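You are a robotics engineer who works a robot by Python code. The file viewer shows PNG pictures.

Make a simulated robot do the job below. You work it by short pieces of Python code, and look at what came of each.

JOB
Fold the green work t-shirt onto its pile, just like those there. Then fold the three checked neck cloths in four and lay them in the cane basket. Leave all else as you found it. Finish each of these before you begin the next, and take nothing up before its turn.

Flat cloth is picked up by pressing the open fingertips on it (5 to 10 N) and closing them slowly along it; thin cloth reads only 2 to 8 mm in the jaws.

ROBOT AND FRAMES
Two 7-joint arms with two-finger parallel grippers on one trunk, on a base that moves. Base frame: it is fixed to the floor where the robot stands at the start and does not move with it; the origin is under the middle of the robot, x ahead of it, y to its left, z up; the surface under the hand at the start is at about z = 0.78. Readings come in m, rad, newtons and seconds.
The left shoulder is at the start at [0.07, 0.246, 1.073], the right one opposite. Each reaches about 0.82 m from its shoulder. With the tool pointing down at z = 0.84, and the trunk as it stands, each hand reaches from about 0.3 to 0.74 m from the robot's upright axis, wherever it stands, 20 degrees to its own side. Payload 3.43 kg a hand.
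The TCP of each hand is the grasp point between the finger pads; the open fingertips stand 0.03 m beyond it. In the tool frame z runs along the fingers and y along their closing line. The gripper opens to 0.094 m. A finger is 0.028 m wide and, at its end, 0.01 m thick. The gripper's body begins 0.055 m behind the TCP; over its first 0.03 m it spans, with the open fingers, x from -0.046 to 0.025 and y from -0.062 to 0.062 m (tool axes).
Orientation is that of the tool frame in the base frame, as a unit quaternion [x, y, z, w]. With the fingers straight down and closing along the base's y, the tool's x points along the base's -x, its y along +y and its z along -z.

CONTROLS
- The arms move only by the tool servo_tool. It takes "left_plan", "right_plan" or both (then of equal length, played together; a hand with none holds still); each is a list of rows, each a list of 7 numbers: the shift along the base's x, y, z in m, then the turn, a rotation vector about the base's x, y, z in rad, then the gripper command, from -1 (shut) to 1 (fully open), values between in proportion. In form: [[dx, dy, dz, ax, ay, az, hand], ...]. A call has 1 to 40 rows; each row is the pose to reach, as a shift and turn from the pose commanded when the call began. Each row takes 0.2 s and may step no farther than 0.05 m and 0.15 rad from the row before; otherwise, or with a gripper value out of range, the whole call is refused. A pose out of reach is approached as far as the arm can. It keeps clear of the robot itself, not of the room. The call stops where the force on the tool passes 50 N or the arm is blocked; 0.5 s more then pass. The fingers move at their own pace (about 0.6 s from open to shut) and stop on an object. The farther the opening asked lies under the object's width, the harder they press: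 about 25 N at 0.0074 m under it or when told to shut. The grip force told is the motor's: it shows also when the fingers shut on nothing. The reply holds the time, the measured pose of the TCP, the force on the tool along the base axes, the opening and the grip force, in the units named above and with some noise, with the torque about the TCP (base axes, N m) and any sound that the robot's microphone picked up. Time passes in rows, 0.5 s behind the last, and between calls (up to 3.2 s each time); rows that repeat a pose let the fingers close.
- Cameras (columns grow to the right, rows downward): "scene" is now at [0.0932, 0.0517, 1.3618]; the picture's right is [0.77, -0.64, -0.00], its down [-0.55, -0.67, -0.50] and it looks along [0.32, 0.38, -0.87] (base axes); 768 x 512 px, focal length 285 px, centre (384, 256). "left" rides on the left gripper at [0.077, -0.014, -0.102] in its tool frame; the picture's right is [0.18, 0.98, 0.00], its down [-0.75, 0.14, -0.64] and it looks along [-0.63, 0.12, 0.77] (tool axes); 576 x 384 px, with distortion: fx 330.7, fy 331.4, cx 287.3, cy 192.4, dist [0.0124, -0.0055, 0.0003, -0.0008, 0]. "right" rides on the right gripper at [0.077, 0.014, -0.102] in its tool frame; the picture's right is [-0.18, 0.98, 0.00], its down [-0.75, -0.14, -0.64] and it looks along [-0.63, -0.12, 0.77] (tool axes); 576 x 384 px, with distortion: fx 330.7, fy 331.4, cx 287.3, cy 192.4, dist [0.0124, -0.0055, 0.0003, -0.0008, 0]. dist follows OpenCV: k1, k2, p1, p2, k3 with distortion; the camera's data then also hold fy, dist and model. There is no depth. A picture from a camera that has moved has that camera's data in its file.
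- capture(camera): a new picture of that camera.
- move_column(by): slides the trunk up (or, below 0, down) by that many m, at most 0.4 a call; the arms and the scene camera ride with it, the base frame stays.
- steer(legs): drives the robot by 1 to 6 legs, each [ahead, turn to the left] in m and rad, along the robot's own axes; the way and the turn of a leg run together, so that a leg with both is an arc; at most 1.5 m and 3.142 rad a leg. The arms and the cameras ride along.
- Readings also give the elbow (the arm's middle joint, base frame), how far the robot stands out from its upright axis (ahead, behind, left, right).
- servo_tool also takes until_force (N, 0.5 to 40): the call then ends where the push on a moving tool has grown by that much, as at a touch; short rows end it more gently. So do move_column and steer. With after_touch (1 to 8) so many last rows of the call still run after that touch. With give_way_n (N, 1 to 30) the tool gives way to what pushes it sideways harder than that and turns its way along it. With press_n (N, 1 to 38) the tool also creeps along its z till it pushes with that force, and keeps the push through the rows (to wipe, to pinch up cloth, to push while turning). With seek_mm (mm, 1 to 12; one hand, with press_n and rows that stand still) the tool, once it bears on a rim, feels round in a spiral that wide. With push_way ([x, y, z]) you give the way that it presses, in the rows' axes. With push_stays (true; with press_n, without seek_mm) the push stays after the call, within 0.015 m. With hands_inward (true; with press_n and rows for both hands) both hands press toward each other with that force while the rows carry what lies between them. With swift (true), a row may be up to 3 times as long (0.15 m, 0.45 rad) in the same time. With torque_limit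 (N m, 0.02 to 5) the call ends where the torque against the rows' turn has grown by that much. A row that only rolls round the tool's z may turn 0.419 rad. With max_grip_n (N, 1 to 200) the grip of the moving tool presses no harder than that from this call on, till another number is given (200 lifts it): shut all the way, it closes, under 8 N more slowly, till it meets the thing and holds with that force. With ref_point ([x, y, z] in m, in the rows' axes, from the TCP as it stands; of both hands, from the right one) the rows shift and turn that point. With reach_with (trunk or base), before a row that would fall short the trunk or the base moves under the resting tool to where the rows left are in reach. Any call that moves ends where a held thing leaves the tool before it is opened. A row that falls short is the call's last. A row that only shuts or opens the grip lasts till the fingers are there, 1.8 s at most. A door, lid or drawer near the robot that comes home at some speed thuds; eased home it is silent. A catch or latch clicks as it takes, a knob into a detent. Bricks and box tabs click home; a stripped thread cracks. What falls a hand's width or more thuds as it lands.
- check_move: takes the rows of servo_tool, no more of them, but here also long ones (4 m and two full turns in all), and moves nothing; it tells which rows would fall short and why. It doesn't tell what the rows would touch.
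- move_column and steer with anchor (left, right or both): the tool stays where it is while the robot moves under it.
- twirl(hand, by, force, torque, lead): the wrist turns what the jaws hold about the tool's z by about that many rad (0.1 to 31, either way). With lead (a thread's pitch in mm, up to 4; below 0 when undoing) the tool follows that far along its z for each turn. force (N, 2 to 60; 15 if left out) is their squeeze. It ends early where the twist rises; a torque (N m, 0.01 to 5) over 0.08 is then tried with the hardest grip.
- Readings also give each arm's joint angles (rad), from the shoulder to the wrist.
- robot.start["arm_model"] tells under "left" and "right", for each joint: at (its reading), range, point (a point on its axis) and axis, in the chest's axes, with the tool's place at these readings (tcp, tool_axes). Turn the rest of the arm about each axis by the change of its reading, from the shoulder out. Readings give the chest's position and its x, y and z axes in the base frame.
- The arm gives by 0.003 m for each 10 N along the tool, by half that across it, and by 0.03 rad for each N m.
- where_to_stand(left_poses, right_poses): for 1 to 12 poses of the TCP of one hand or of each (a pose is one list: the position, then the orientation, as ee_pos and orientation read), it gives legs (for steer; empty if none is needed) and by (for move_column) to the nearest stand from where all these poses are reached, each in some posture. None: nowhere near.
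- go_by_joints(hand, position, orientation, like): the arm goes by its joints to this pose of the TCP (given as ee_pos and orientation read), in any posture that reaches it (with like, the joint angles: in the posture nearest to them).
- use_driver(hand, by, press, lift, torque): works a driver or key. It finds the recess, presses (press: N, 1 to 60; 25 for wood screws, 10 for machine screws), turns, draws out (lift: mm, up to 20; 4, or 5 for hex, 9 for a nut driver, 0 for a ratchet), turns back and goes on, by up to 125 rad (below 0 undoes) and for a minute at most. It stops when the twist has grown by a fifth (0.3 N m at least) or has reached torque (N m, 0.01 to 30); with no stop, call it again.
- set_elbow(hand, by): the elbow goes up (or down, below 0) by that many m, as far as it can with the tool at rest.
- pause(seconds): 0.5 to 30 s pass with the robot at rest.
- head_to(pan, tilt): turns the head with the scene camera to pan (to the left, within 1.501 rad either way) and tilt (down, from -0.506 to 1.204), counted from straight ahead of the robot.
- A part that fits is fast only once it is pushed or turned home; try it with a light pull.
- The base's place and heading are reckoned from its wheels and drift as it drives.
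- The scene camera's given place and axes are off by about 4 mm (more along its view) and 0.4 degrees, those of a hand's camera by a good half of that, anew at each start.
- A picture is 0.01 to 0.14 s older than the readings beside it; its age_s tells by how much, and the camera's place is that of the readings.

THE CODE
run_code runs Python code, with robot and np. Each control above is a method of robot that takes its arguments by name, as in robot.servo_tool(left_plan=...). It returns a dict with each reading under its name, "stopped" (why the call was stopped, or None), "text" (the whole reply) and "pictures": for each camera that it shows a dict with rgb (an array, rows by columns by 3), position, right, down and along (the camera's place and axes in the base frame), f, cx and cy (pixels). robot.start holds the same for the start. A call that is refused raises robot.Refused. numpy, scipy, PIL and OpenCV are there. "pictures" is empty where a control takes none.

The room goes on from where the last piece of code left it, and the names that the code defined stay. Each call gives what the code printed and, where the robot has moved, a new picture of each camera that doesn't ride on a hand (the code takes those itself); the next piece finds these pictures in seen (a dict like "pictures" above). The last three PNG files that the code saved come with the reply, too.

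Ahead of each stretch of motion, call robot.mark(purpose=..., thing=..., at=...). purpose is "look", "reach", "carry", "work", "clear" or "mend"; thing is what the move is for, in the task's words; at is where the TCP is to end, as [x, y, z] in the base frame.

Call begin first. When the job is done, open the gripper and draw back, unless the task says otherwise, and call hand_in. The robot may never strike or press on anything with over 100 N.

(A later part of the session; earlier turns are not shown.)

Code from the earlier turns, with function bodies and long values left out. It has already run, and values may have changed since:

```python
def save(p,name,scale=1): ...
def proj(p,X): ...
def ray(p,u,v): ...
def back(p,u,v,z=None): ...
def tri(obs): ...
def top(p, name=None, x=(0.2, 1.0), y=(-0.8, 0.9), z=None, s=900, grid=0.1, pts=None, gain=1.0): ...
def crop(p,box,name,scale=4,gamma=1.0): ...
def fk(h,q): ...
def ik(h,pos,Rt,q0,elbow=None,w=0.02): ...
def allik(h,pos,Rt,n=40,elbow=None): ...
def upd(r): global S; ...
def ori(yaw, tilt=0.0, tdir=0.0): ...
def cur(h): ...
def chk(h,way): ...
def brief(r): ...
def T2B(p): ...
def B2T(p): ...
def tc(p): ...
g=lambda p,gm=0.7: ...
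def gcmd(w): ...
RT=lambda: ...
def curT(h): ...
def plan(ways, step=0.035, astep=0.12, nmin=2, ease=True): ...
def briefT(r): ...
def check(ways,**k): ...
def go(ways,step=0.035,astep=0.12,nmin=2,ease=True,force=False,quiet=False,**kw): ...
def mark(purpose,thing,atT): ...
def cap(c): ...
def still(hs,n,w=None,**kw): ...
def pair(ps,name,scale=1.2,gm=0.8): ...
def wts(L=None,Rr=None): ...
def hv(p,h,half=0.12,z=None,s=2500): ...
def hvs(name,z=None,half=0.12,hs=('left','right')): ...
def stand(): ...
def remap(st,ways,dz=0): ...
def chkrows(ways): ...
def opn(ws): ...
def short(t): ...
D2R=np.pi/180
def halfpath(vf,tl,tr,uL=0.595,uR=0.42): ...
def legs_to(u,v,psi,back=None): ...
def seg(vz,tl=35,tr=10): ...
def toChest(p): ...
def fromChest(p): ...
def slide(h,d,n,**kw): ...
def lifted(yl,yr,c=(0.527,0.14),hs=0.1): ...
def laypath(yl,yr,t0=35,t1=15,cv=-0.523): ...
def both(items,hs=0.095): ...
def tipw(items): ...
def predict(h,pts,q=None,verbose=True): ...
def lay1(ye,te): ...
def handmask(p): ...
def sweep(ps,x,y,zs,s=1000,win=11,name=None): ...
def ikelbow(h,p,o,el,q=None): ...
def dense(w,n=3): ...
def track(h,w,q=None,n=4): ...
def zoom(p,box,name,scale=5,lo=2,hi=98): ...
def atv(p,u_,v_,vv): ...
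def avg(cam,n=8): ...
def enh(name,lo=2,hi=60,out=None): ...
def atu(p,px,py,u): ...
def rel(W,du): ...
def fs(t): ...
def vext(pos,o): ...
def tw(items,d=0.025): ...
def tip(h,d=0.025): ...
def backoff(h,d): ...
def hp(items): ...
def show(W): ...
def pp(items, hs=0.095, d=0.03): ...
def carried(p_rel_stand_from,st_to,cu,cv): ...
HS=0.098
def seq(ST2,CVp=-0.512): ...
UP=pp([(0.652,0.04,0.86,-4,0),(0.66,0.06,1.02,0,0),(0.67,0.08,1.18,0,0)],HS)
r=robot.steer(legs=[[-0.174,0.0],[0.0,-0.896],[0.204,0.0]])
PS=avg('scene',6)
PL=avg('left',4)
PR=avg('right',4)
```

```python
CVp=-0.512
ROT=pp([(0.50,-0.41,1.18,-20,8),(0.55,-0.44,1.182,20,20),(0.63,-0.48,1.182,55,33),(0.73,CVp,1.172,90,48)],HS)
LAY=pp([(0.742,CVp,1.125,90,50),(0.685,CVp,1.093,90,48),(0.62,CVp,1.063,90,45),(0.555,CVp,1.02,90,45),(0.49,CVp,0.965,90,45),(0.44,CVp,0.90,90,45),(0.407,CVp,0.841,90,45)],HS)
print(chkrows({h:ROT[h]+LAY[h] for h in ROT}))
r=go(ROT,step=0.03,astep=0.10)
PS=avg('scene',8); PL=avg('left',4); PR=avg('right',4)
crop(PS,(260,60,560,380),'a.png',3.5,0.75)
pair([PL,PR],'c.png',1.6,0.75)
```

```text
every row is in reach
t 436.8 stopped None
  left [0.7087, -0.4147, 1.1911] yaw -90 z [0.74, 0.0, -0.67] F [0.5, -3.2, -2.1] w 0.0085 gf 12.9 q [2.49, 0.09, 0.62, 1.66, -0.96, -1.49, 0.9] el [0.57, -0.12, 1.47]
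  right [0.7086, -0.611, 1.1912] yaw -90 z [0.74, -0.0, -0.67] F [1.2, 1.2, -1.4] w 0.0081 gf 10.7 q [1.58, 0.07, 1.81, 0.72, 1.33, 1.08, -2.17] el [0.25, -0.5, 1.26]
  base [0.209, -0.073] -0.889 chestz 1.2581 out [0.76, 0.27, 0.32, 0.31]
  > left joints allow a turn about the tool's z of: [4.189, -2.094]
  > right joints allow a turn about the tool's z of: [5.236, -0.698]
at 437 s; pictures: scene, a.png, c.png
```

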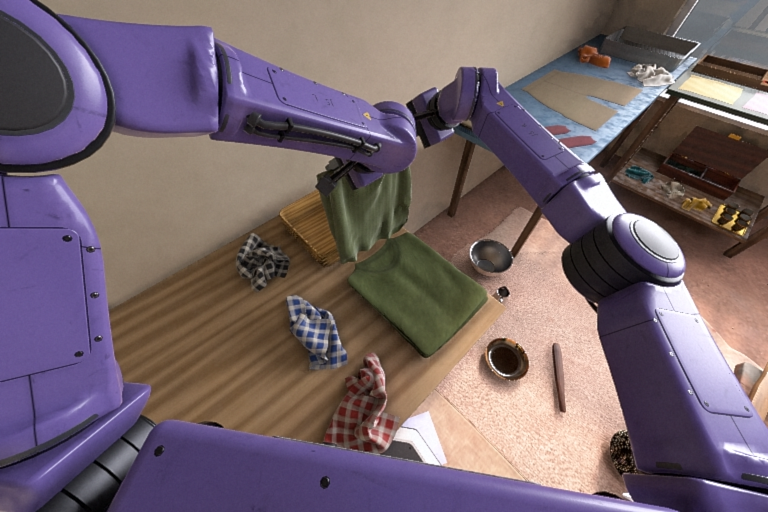

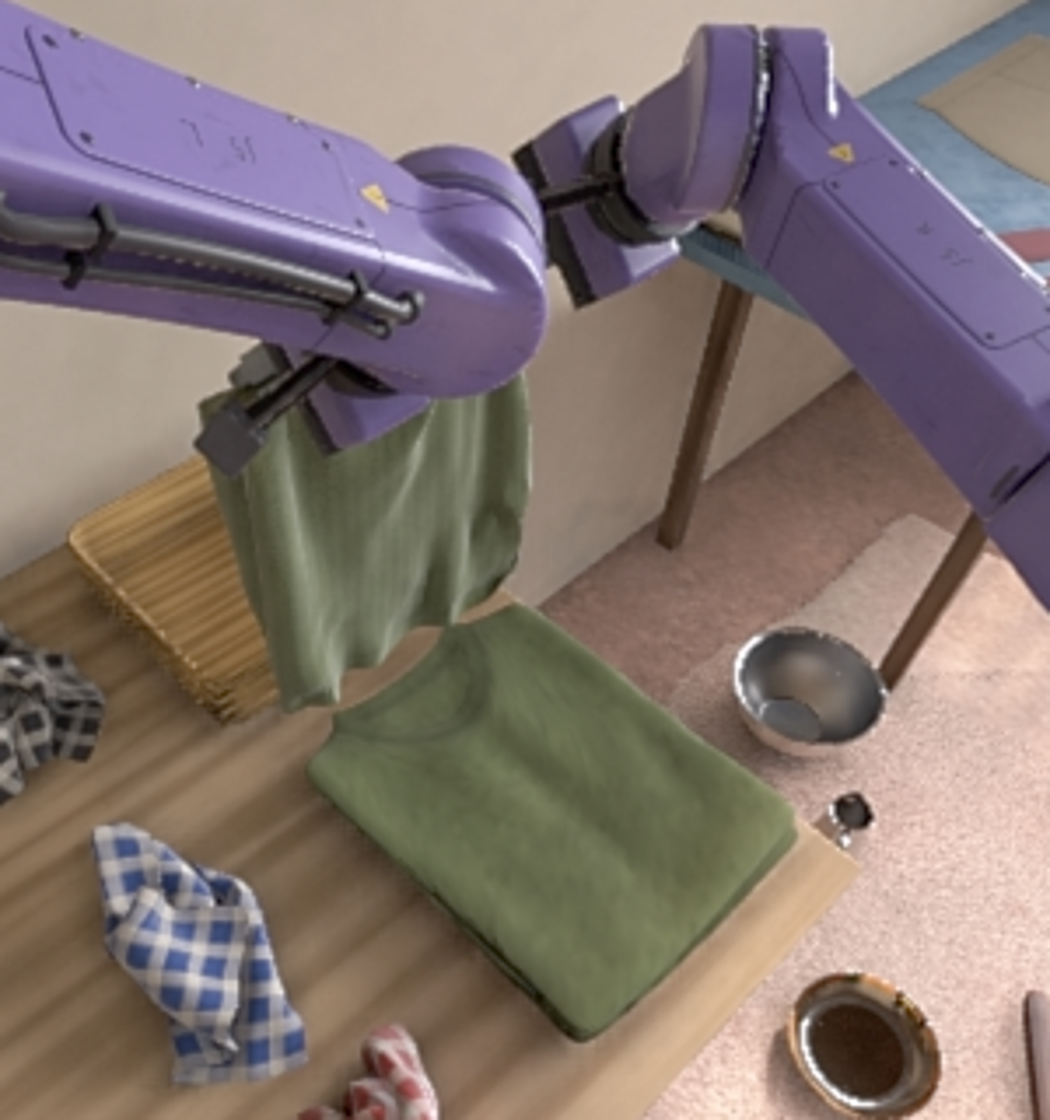

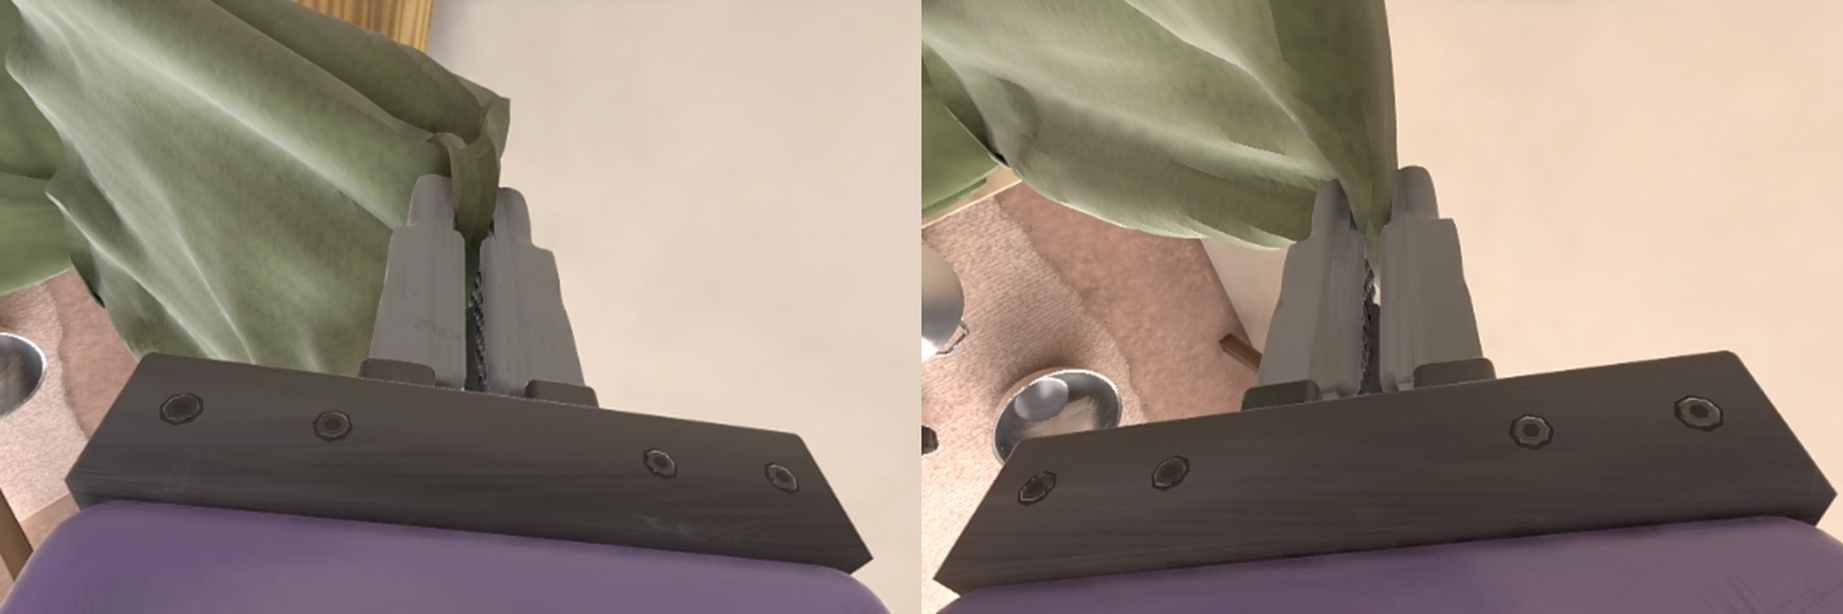

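```python
for nm,(x,y) in dict(bl=(288,712),bl2=(335,700),mid=(415,625),br=(495,590),br2=(518,555)).items():
    px,py=260+x/3.5,60+y/3.5
    print(nm,[np.round(atu(PS,px,py,u),3) for u in (0.70,0.72,0.74,0.76)])
for nm,(x,y) in dict(pl=(308,768),tipL=(333,712),tipR=(447,628),pr=(515,603),nr=(797,812),nl=(585,1030)).items():
    print(nm,np.round(back(PS,260+x/3.5,60+y/3.5,0.812),3))
```

```text
bl [array([ 0.7  , -0.371,  0.897]), array([ 0.72 , -0.381,  0.865]), array([ 0.74 , -0.392,  0.832]), array([ 0.76 , -0.402,  0.8  ])]
bl2 [array([ 0.7  , -0.416,  0.87 ]), array([ 0.72 , -0.428,  0.837]), array([ 0.74 , -0.441,  0.803]), array([ 0.76 , -0.453,  0.77 ])]
mid [array([ 0.7  , -0.505,  0.895]), array([ 0.72 , -0.522,  0.863]), array([ 0.74 , -0.539,  0.83 ]), array([ 0.76 , -0.556,  0.798])]
br [array([ 0.7  , -0.601,  0.866]), array([ 0.72 , -0.623,  0.832]), array([ 0.74 , -0.644,  0.798]), array([ 0.76 , -0.666,  0.765])]
br2 [array([ 0.7  , -0.628,  0.892]), array([ 0.72 , -0.651,  0.86 ]), array([ 0.74 , -0.674,  0.828]), array([ 0.76 , -0.697,  0.795])]
pl [ 0.695 -0.376  0.812]
tipL [ 0.726 -0.428  0.812]
tipR [ 0.728 -0.569  0.812]
pr [ 0.707 -0.638  0.812]
nr [ 0.387 -0.651  0.812]
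nl [ 0.384 -0.388  0.812]
at 437 s; pictures: none, as the robot has not moved
```

```python
LAY=pp([(0.745,CVp,1.155,90,49),(0.742,CVp,1.125,90,50),(0.685,CVp,1.093,90,48),(0.62,CVp,1.063,90,45),(0.555,CVp,1.02,90,45),(0.49,CVp,0.965,90,45),(0.445,CVp,0.90,90,45)],HS)
r=go(LAY,step=0.025)
PS=avg('scene',8); PL=avg('left',4); PR=avg('right',4)
top(PS,'a.png',x=(0.3,0.9),y=(-0.75,-0.25),z=0.83,s=1800,grid=0.05)
pair([PL,PR],'c.png',1.6,0.75)
```

```text
t 442.0 stopped None
  left [0.423, -0.4134, 0.9224] yaw -90 z [0.71, -0.01, -0.71] F [0.8, -3.2, -1.8] w 0.0085 gf 12.2 q [1.63, -0.38, 0.92, 1.44, -1.1, -1.99, 1.83] el [0.51, -0.25, 1.25]
  right [0.4236, -0.6102, 0.9213] yaw -90 z [0.71, 0.0, -0.71] F [1.7, 1.4, -0.4] w 0.0081 gf 11.3 q [1.0, 1.02, 1.7, 1.74, 1.25, 0.57, -1.97] el [-0.02, -0.54, 1.16]
  base [0.209, -0.073] -0.889 chestz 1.258 out [0.58, 0.27, 0.32, 0.55]
  > left joints allow a turn about the tool's z of: [5.061, -0.175]
  > right joints allow a turn about the tool's z of: [5.236, -1.047]
at 442 s; pictures: scene, a.png, c.png
```

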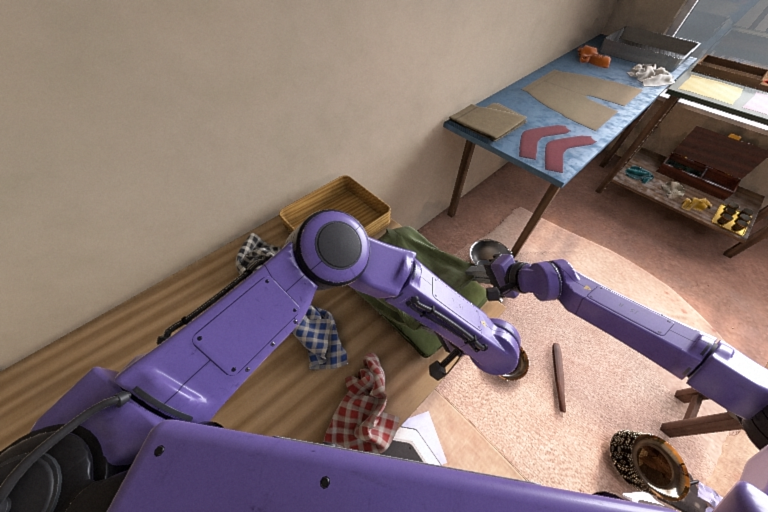

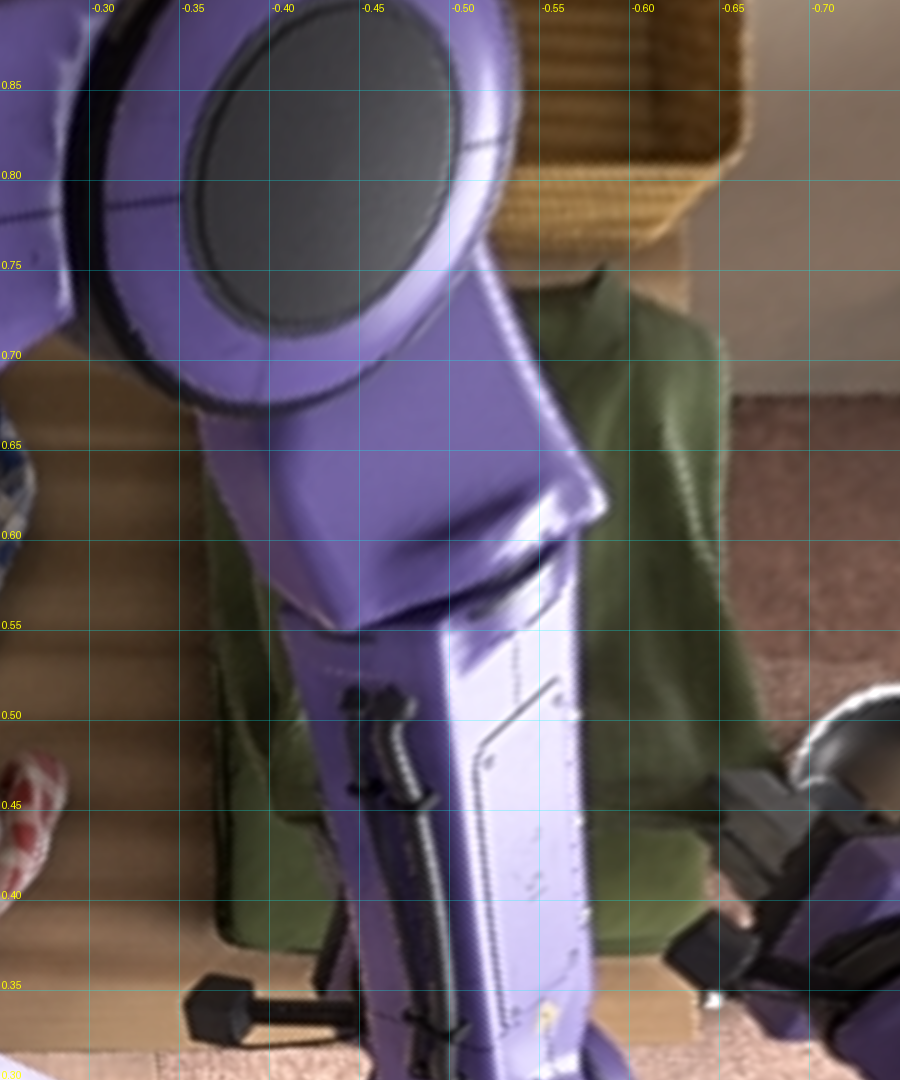

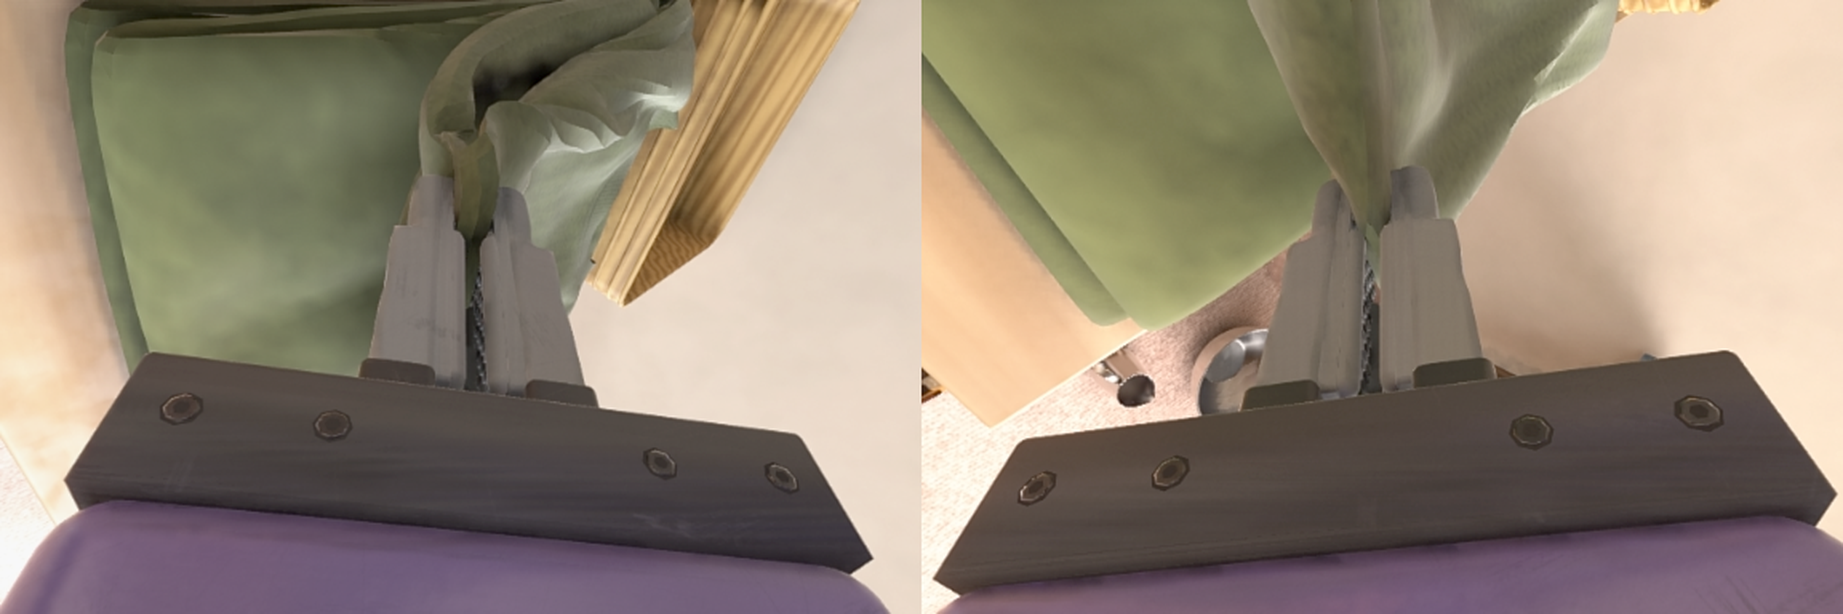

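```python
LAY2=pp([(0.418,CVp+0.002,0.866,90,45),(0.407,CVp+0.002,0.842,90,45)],HS)
r=go(LAY2,step=0.018)
PS=avg('scene',8); PL=avg('left',4); PR=avg('right',4)
top(PS,'a.png',x=(0.3,0.9),y=(-0.75,-0.25),z=0.83,s=1800,grid=0.05)
pair([PL,PR],'c.png',1.6,0.75)
```

```text
t 448.1 stopped None
  left [0.386, -0.4125, 0.8631] yaw -90 z [0.71, 0.01, -0.7] F [0.8, -3.1, -1.3] w 0.0085 gf 12.3 q [1.11, -0.34, 1.14, 1.2, -1.4, -2.39, 1.94] el [0.5, -0.23, 1.12]
  right [0.3862, -0.6083, 0.8643] yaw -90 z [0.7, -0.0, -0.71] F [1.8, 1.3, -0.4] w 0.0081 gf 11.0 q [0.89, 1.05, 1.66, 1.7, 1.35, 0.43, -2.08] el [-0.04, -0.53, 1.15]
  base [0.209, -0.073] -0.889 chestz 1.2579 out [0.56, 0.27, 0.32, 0.55]
  > left joints allow a turn about the tool's z of: [4.887, -1.047]
  > right joints allow a turn about the tool's z of: [5.411, -0.873]
at 449 s; pictures: scene, a.png, c.png
```

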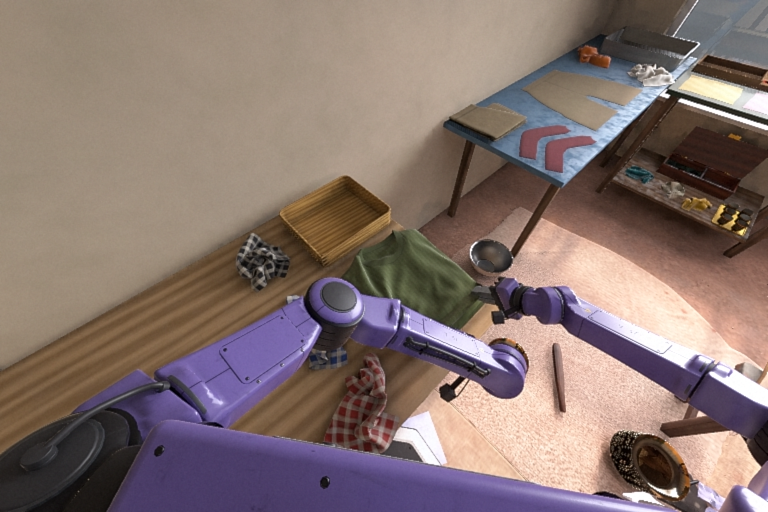

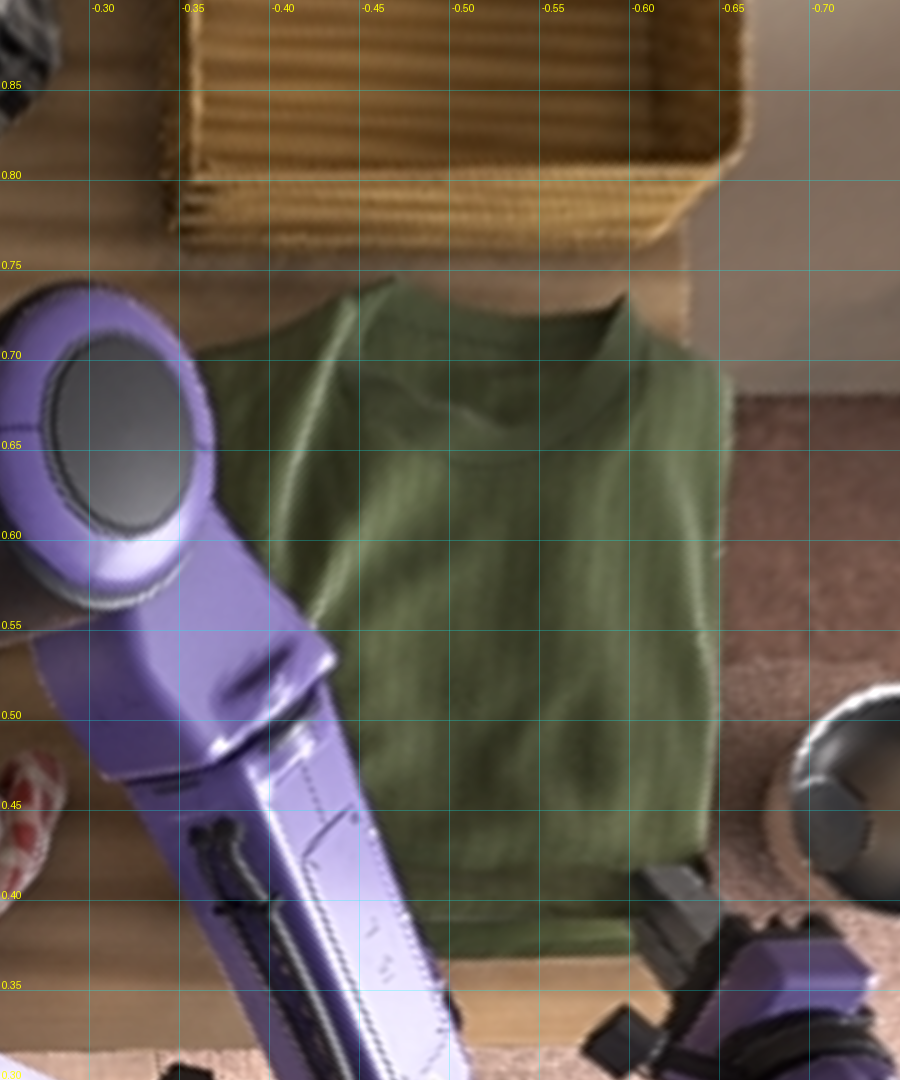

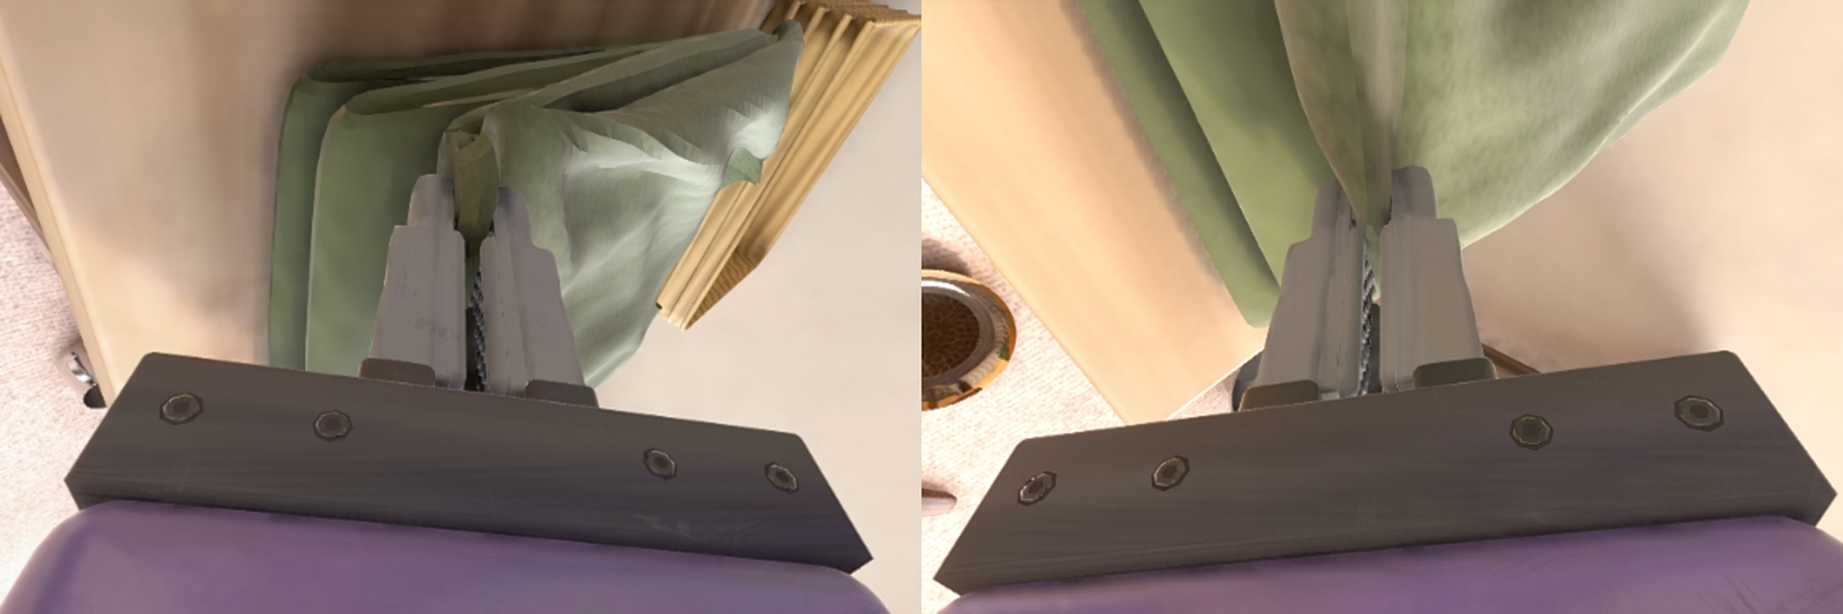

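```python
L3=pp([(0.401,CVp+0.002,0.839,90,45)],HS)
print(fs(check(L3)))
r=go(L3,quiet=True,nmin=1)
mark('clear','green t-shirt',(0.36,-0.40,0.95))
r=opn({'left':0.026,'right':0.026})
for tlL in (36,30):
    WL=tw([((0.378,-0.412,0.858),ori(-90*D2R,40*D2R,0),0.03),((0.365,-0.405,0.90),ori(-90*D2R,tlL*D2R,0),0.035),((0.47,-0.22,1.0),ori(-90*D2R,15*D2R,-30*D2R),0.045)],0.03)
    WR=tw([((0.375,-0.608,0.86),ori(-90*D2R,45*D2R,0),0.03),((0.35,-0.608,0.90),ori(-90*D2R,40*D2R,0),0.035),((0.28,-0.58,0.99),ori(-90*D2R,20*D2R,-30*D2R),0.045)],0.03)
    t=fs(check({'left':WL,'right':WR})); print(tlL,t)
    if t=='OK':
        r=go({'left':WL,'right':WR},step=0.03); break
PS=avg('scene',10)
top(PS,'a.png',x=(0.3,0.9),y=(-0.75,-0.25),z=0.83,s=1800,grid=0.05)
crop(PS,(320,200,520,380),'b.png',6,0.75)
```

```text
OK
36 left from 11/12: joint 4 at its end (1 is at the shoulder)
30 left from 11/12: joint 4 at its end (1 is at the shoulder)
at 459 s; pictures: scene, a.png, b.png
```

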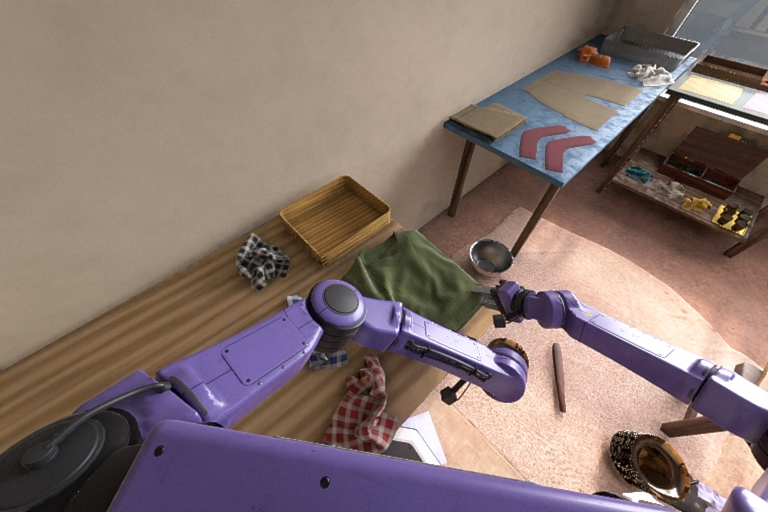

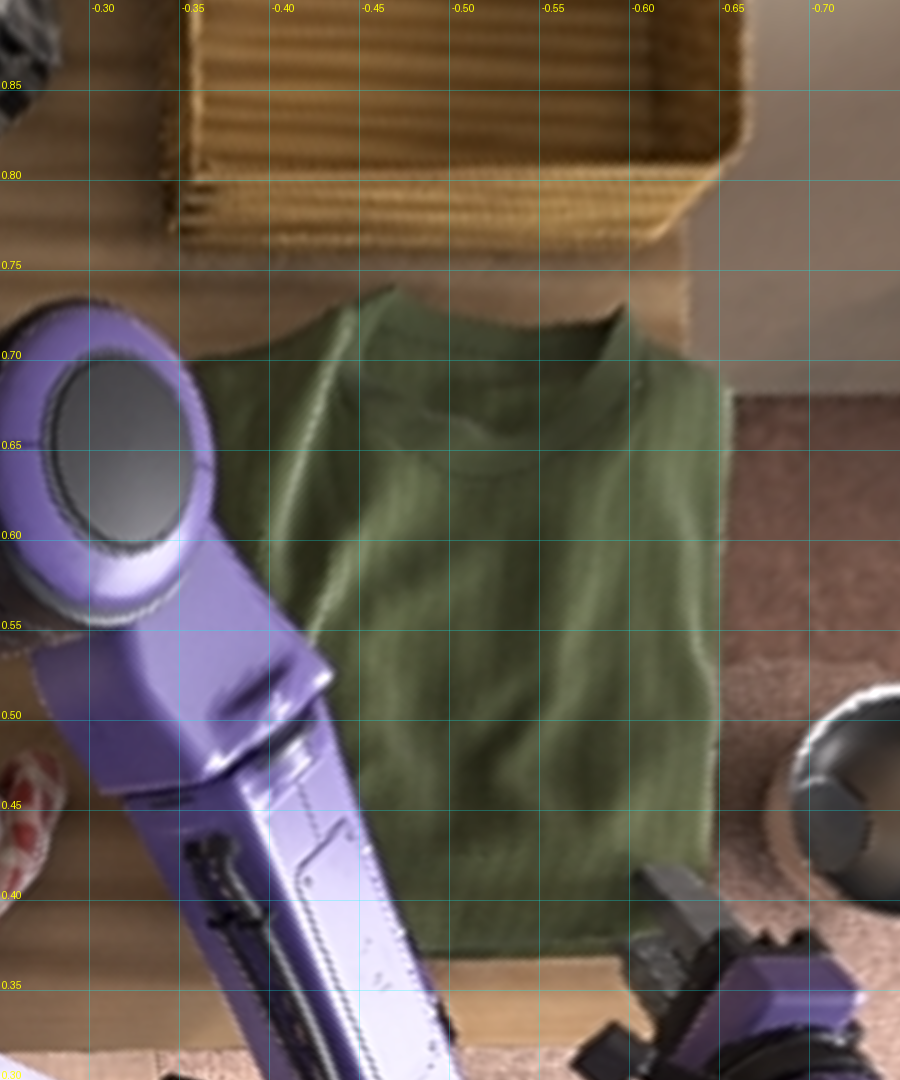

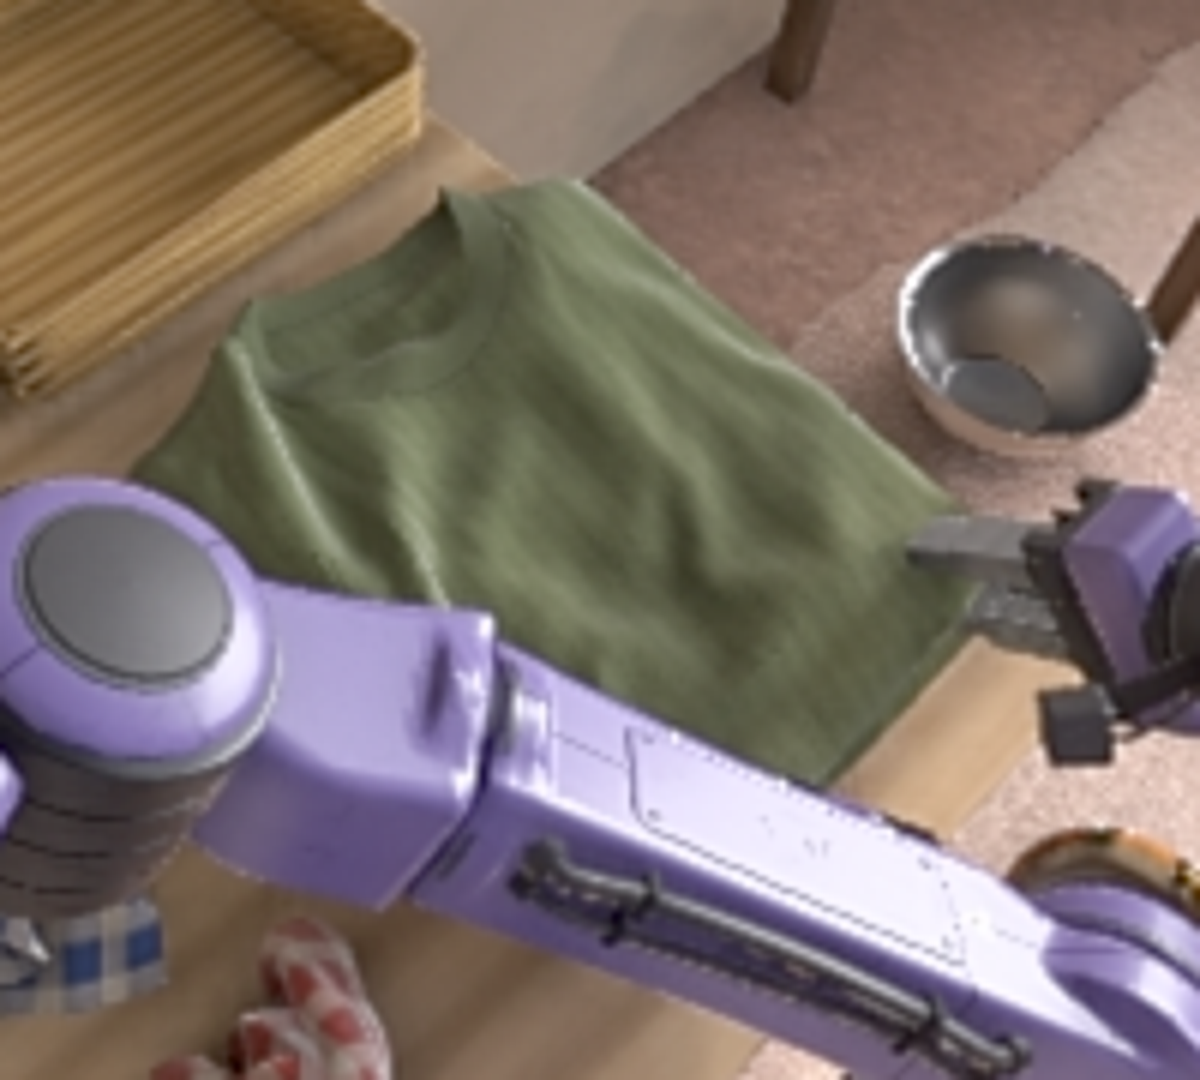

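```python
WL=tw([((0.378,-0.412,0.858),ori(-90*D2R,40*D2R,0),0.03),((0.37,-0.405,0.905),ori(-90*D2R,34*D2R,0),0.035),((0.50,-0.33,0.98),ori(-90*D2R,18*D2R,-10*D2R),0.04),((0.66,-0.24,0.99),ori(-90*D2R,5*D2R,-30*D2R),0.045)],0.03)
WR=tw([((0.375,-0.608,0.86),ori(-90*D2R,45*D2R,0),0.03),((0.35,-0.608,0.90),ori(-90*D2R,40*D2R,0),0.035),((0.32,-0.60,0.95),ori(-90*D2R,30*D2R,-20*D2R),0.04),((0.29,-0.59,0.99),ori(-90*D2R,20*D2R,-30*D2R),0.045)],0.03)
r=go({'left':WL,'right':WR},step=0.03)
PS=avg('scene',10); PL=avg('left',4); PR=avg('right',4)
top(PS,'a.png',x=(0.3,0.9),y=(-0.75,-0.25),z=0.83,s=1800,grid=0.05)
crop(PS,(320,200,520,380),'b.png',6,0.75)
pair([PL,PR],'c.png',1.6,0.75)
```

```text
t 462.6 stopped None
  left [0.6577, -0.239, 1.0198] yaw -90 z [0.07, -0.05, -1.0] F [-0.5, -0.9, -0.3] w 0.0448 gf 0.0 q [1.04, 1.18, 1.98, 2.22, -1.23, -1.95, 0.96] el [0.72, 0.1, 1.19]
  right [0.281, -0.585, 1.0186] yaw -92 z [0.3, -0.17, -0.94] F [0.9, 0.8, -1.5] w 0.044 gf 0.0 q [1.24, 1.4, 1.71, 2.26, 0.85, 1.37, -1.93] el [-0.11, -0.52, 1.23]
  base [0.209, -0.073] -0.889 chestz 1.2577 out [0.48, 0.27, 0.58, 0.59]
  > left joints allow a turn about the tool's z of: [4.014, -2.094]
  > right joints allow a turn about the tool's z of: [5.061, -1.047]
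at 463 s; pictures: scene, a.png, b.png, c.png
```

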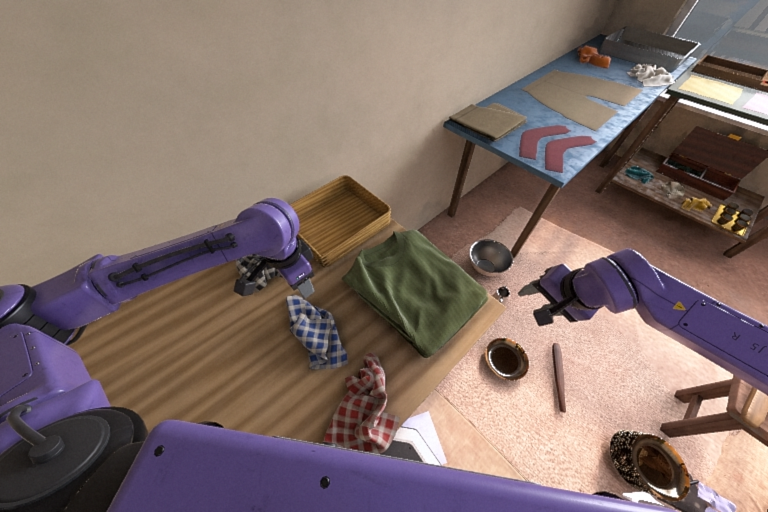

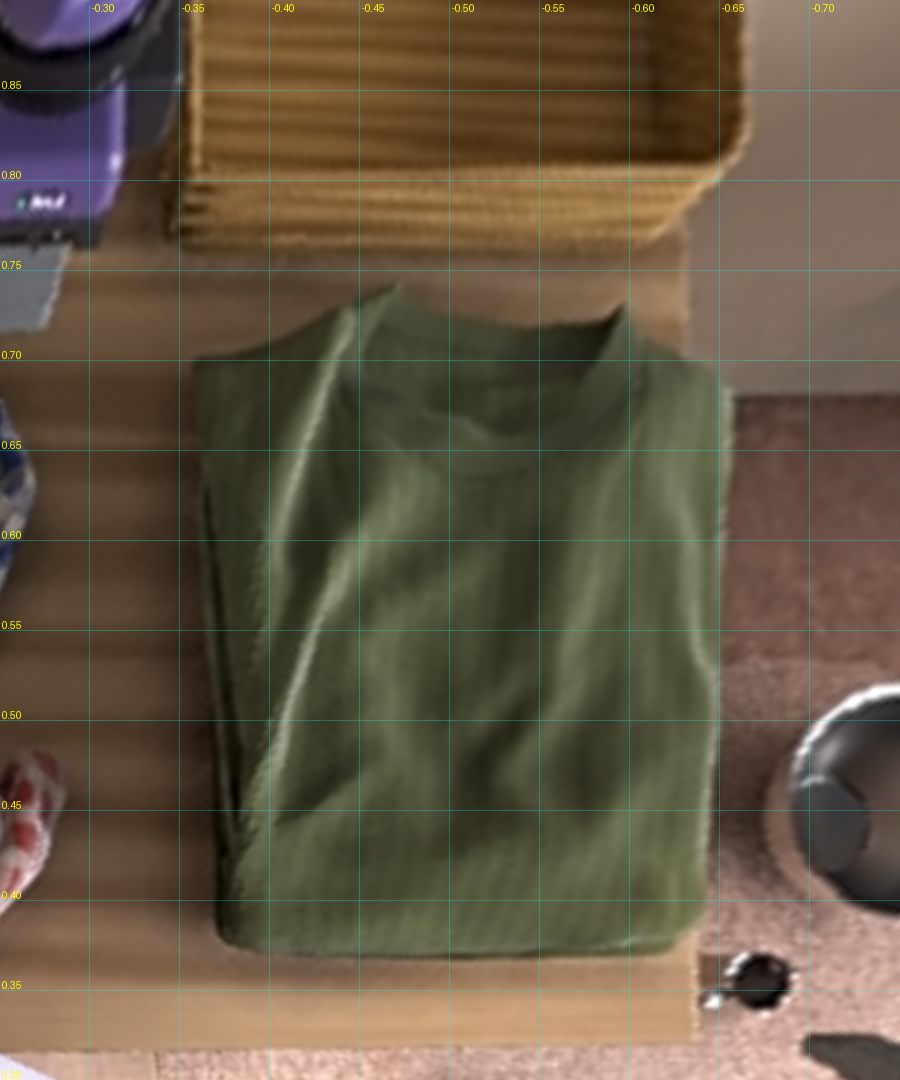

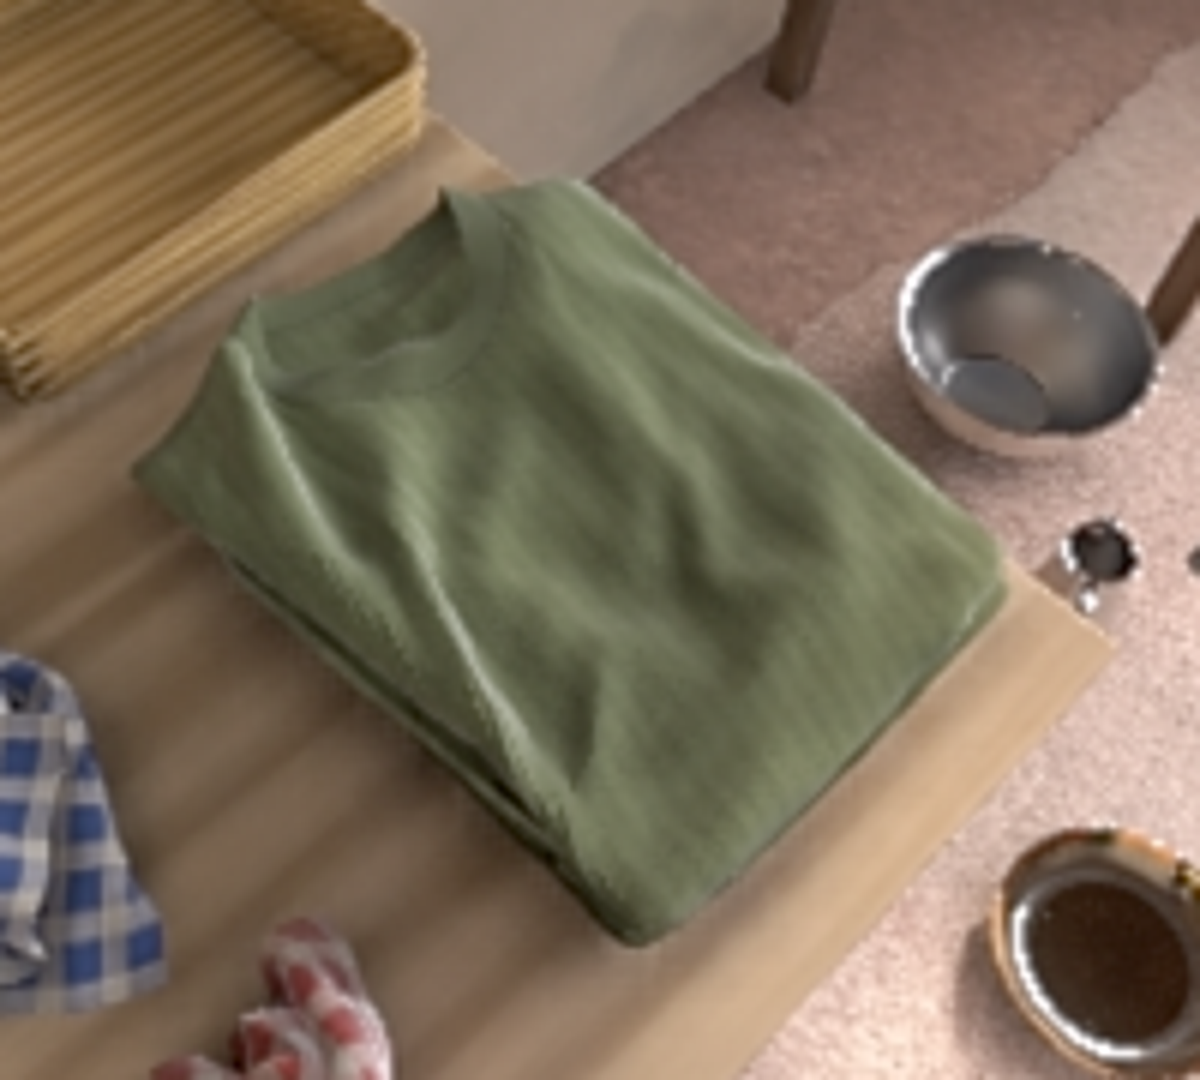

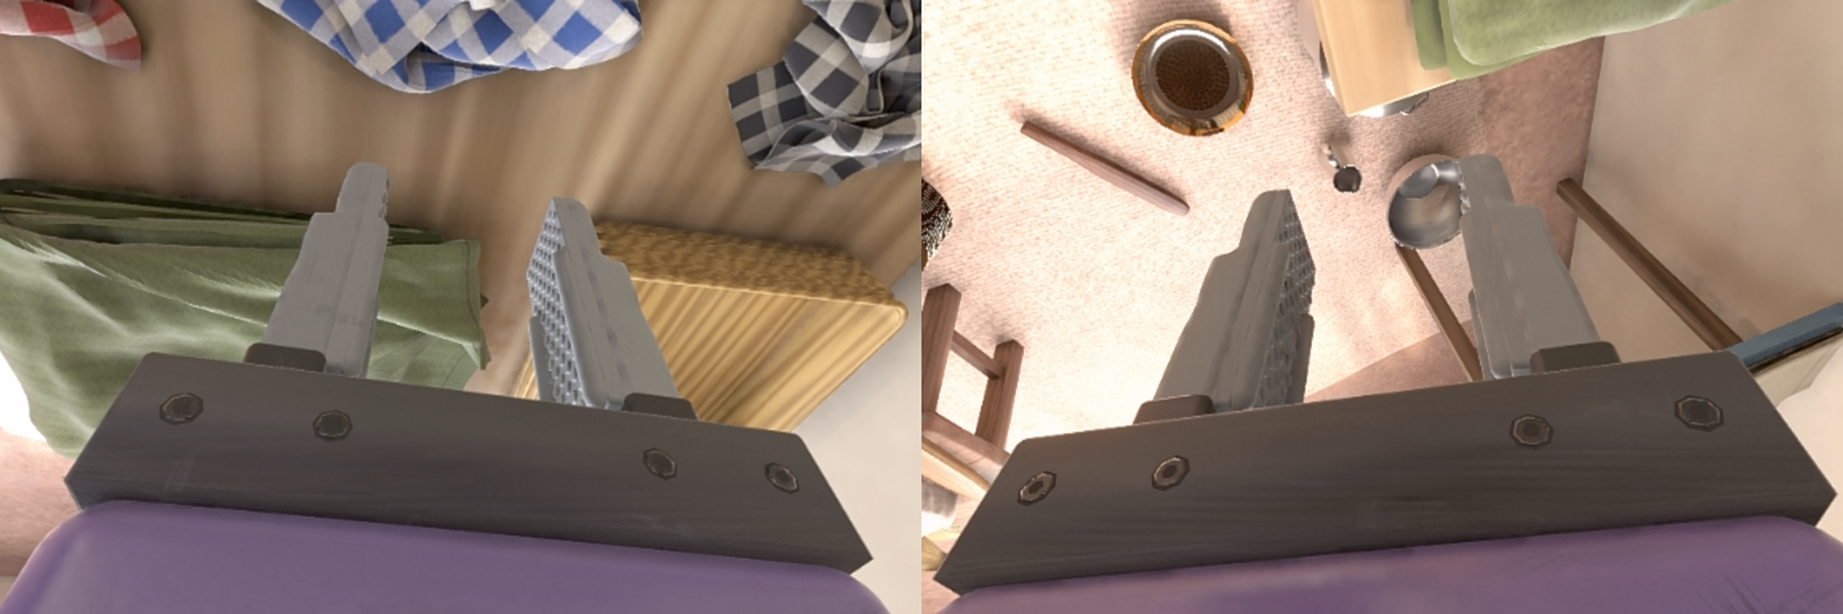

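```python
PS=avg('scene',24); PL=avg('left',16)
crop(PL,(0,90,330,300),'a.png',5,0.7)
zoom(PS,(335,220,495,365),'b.png',8,1,55)
```

```text
at 463 s; pictures: a.png, b.png
```

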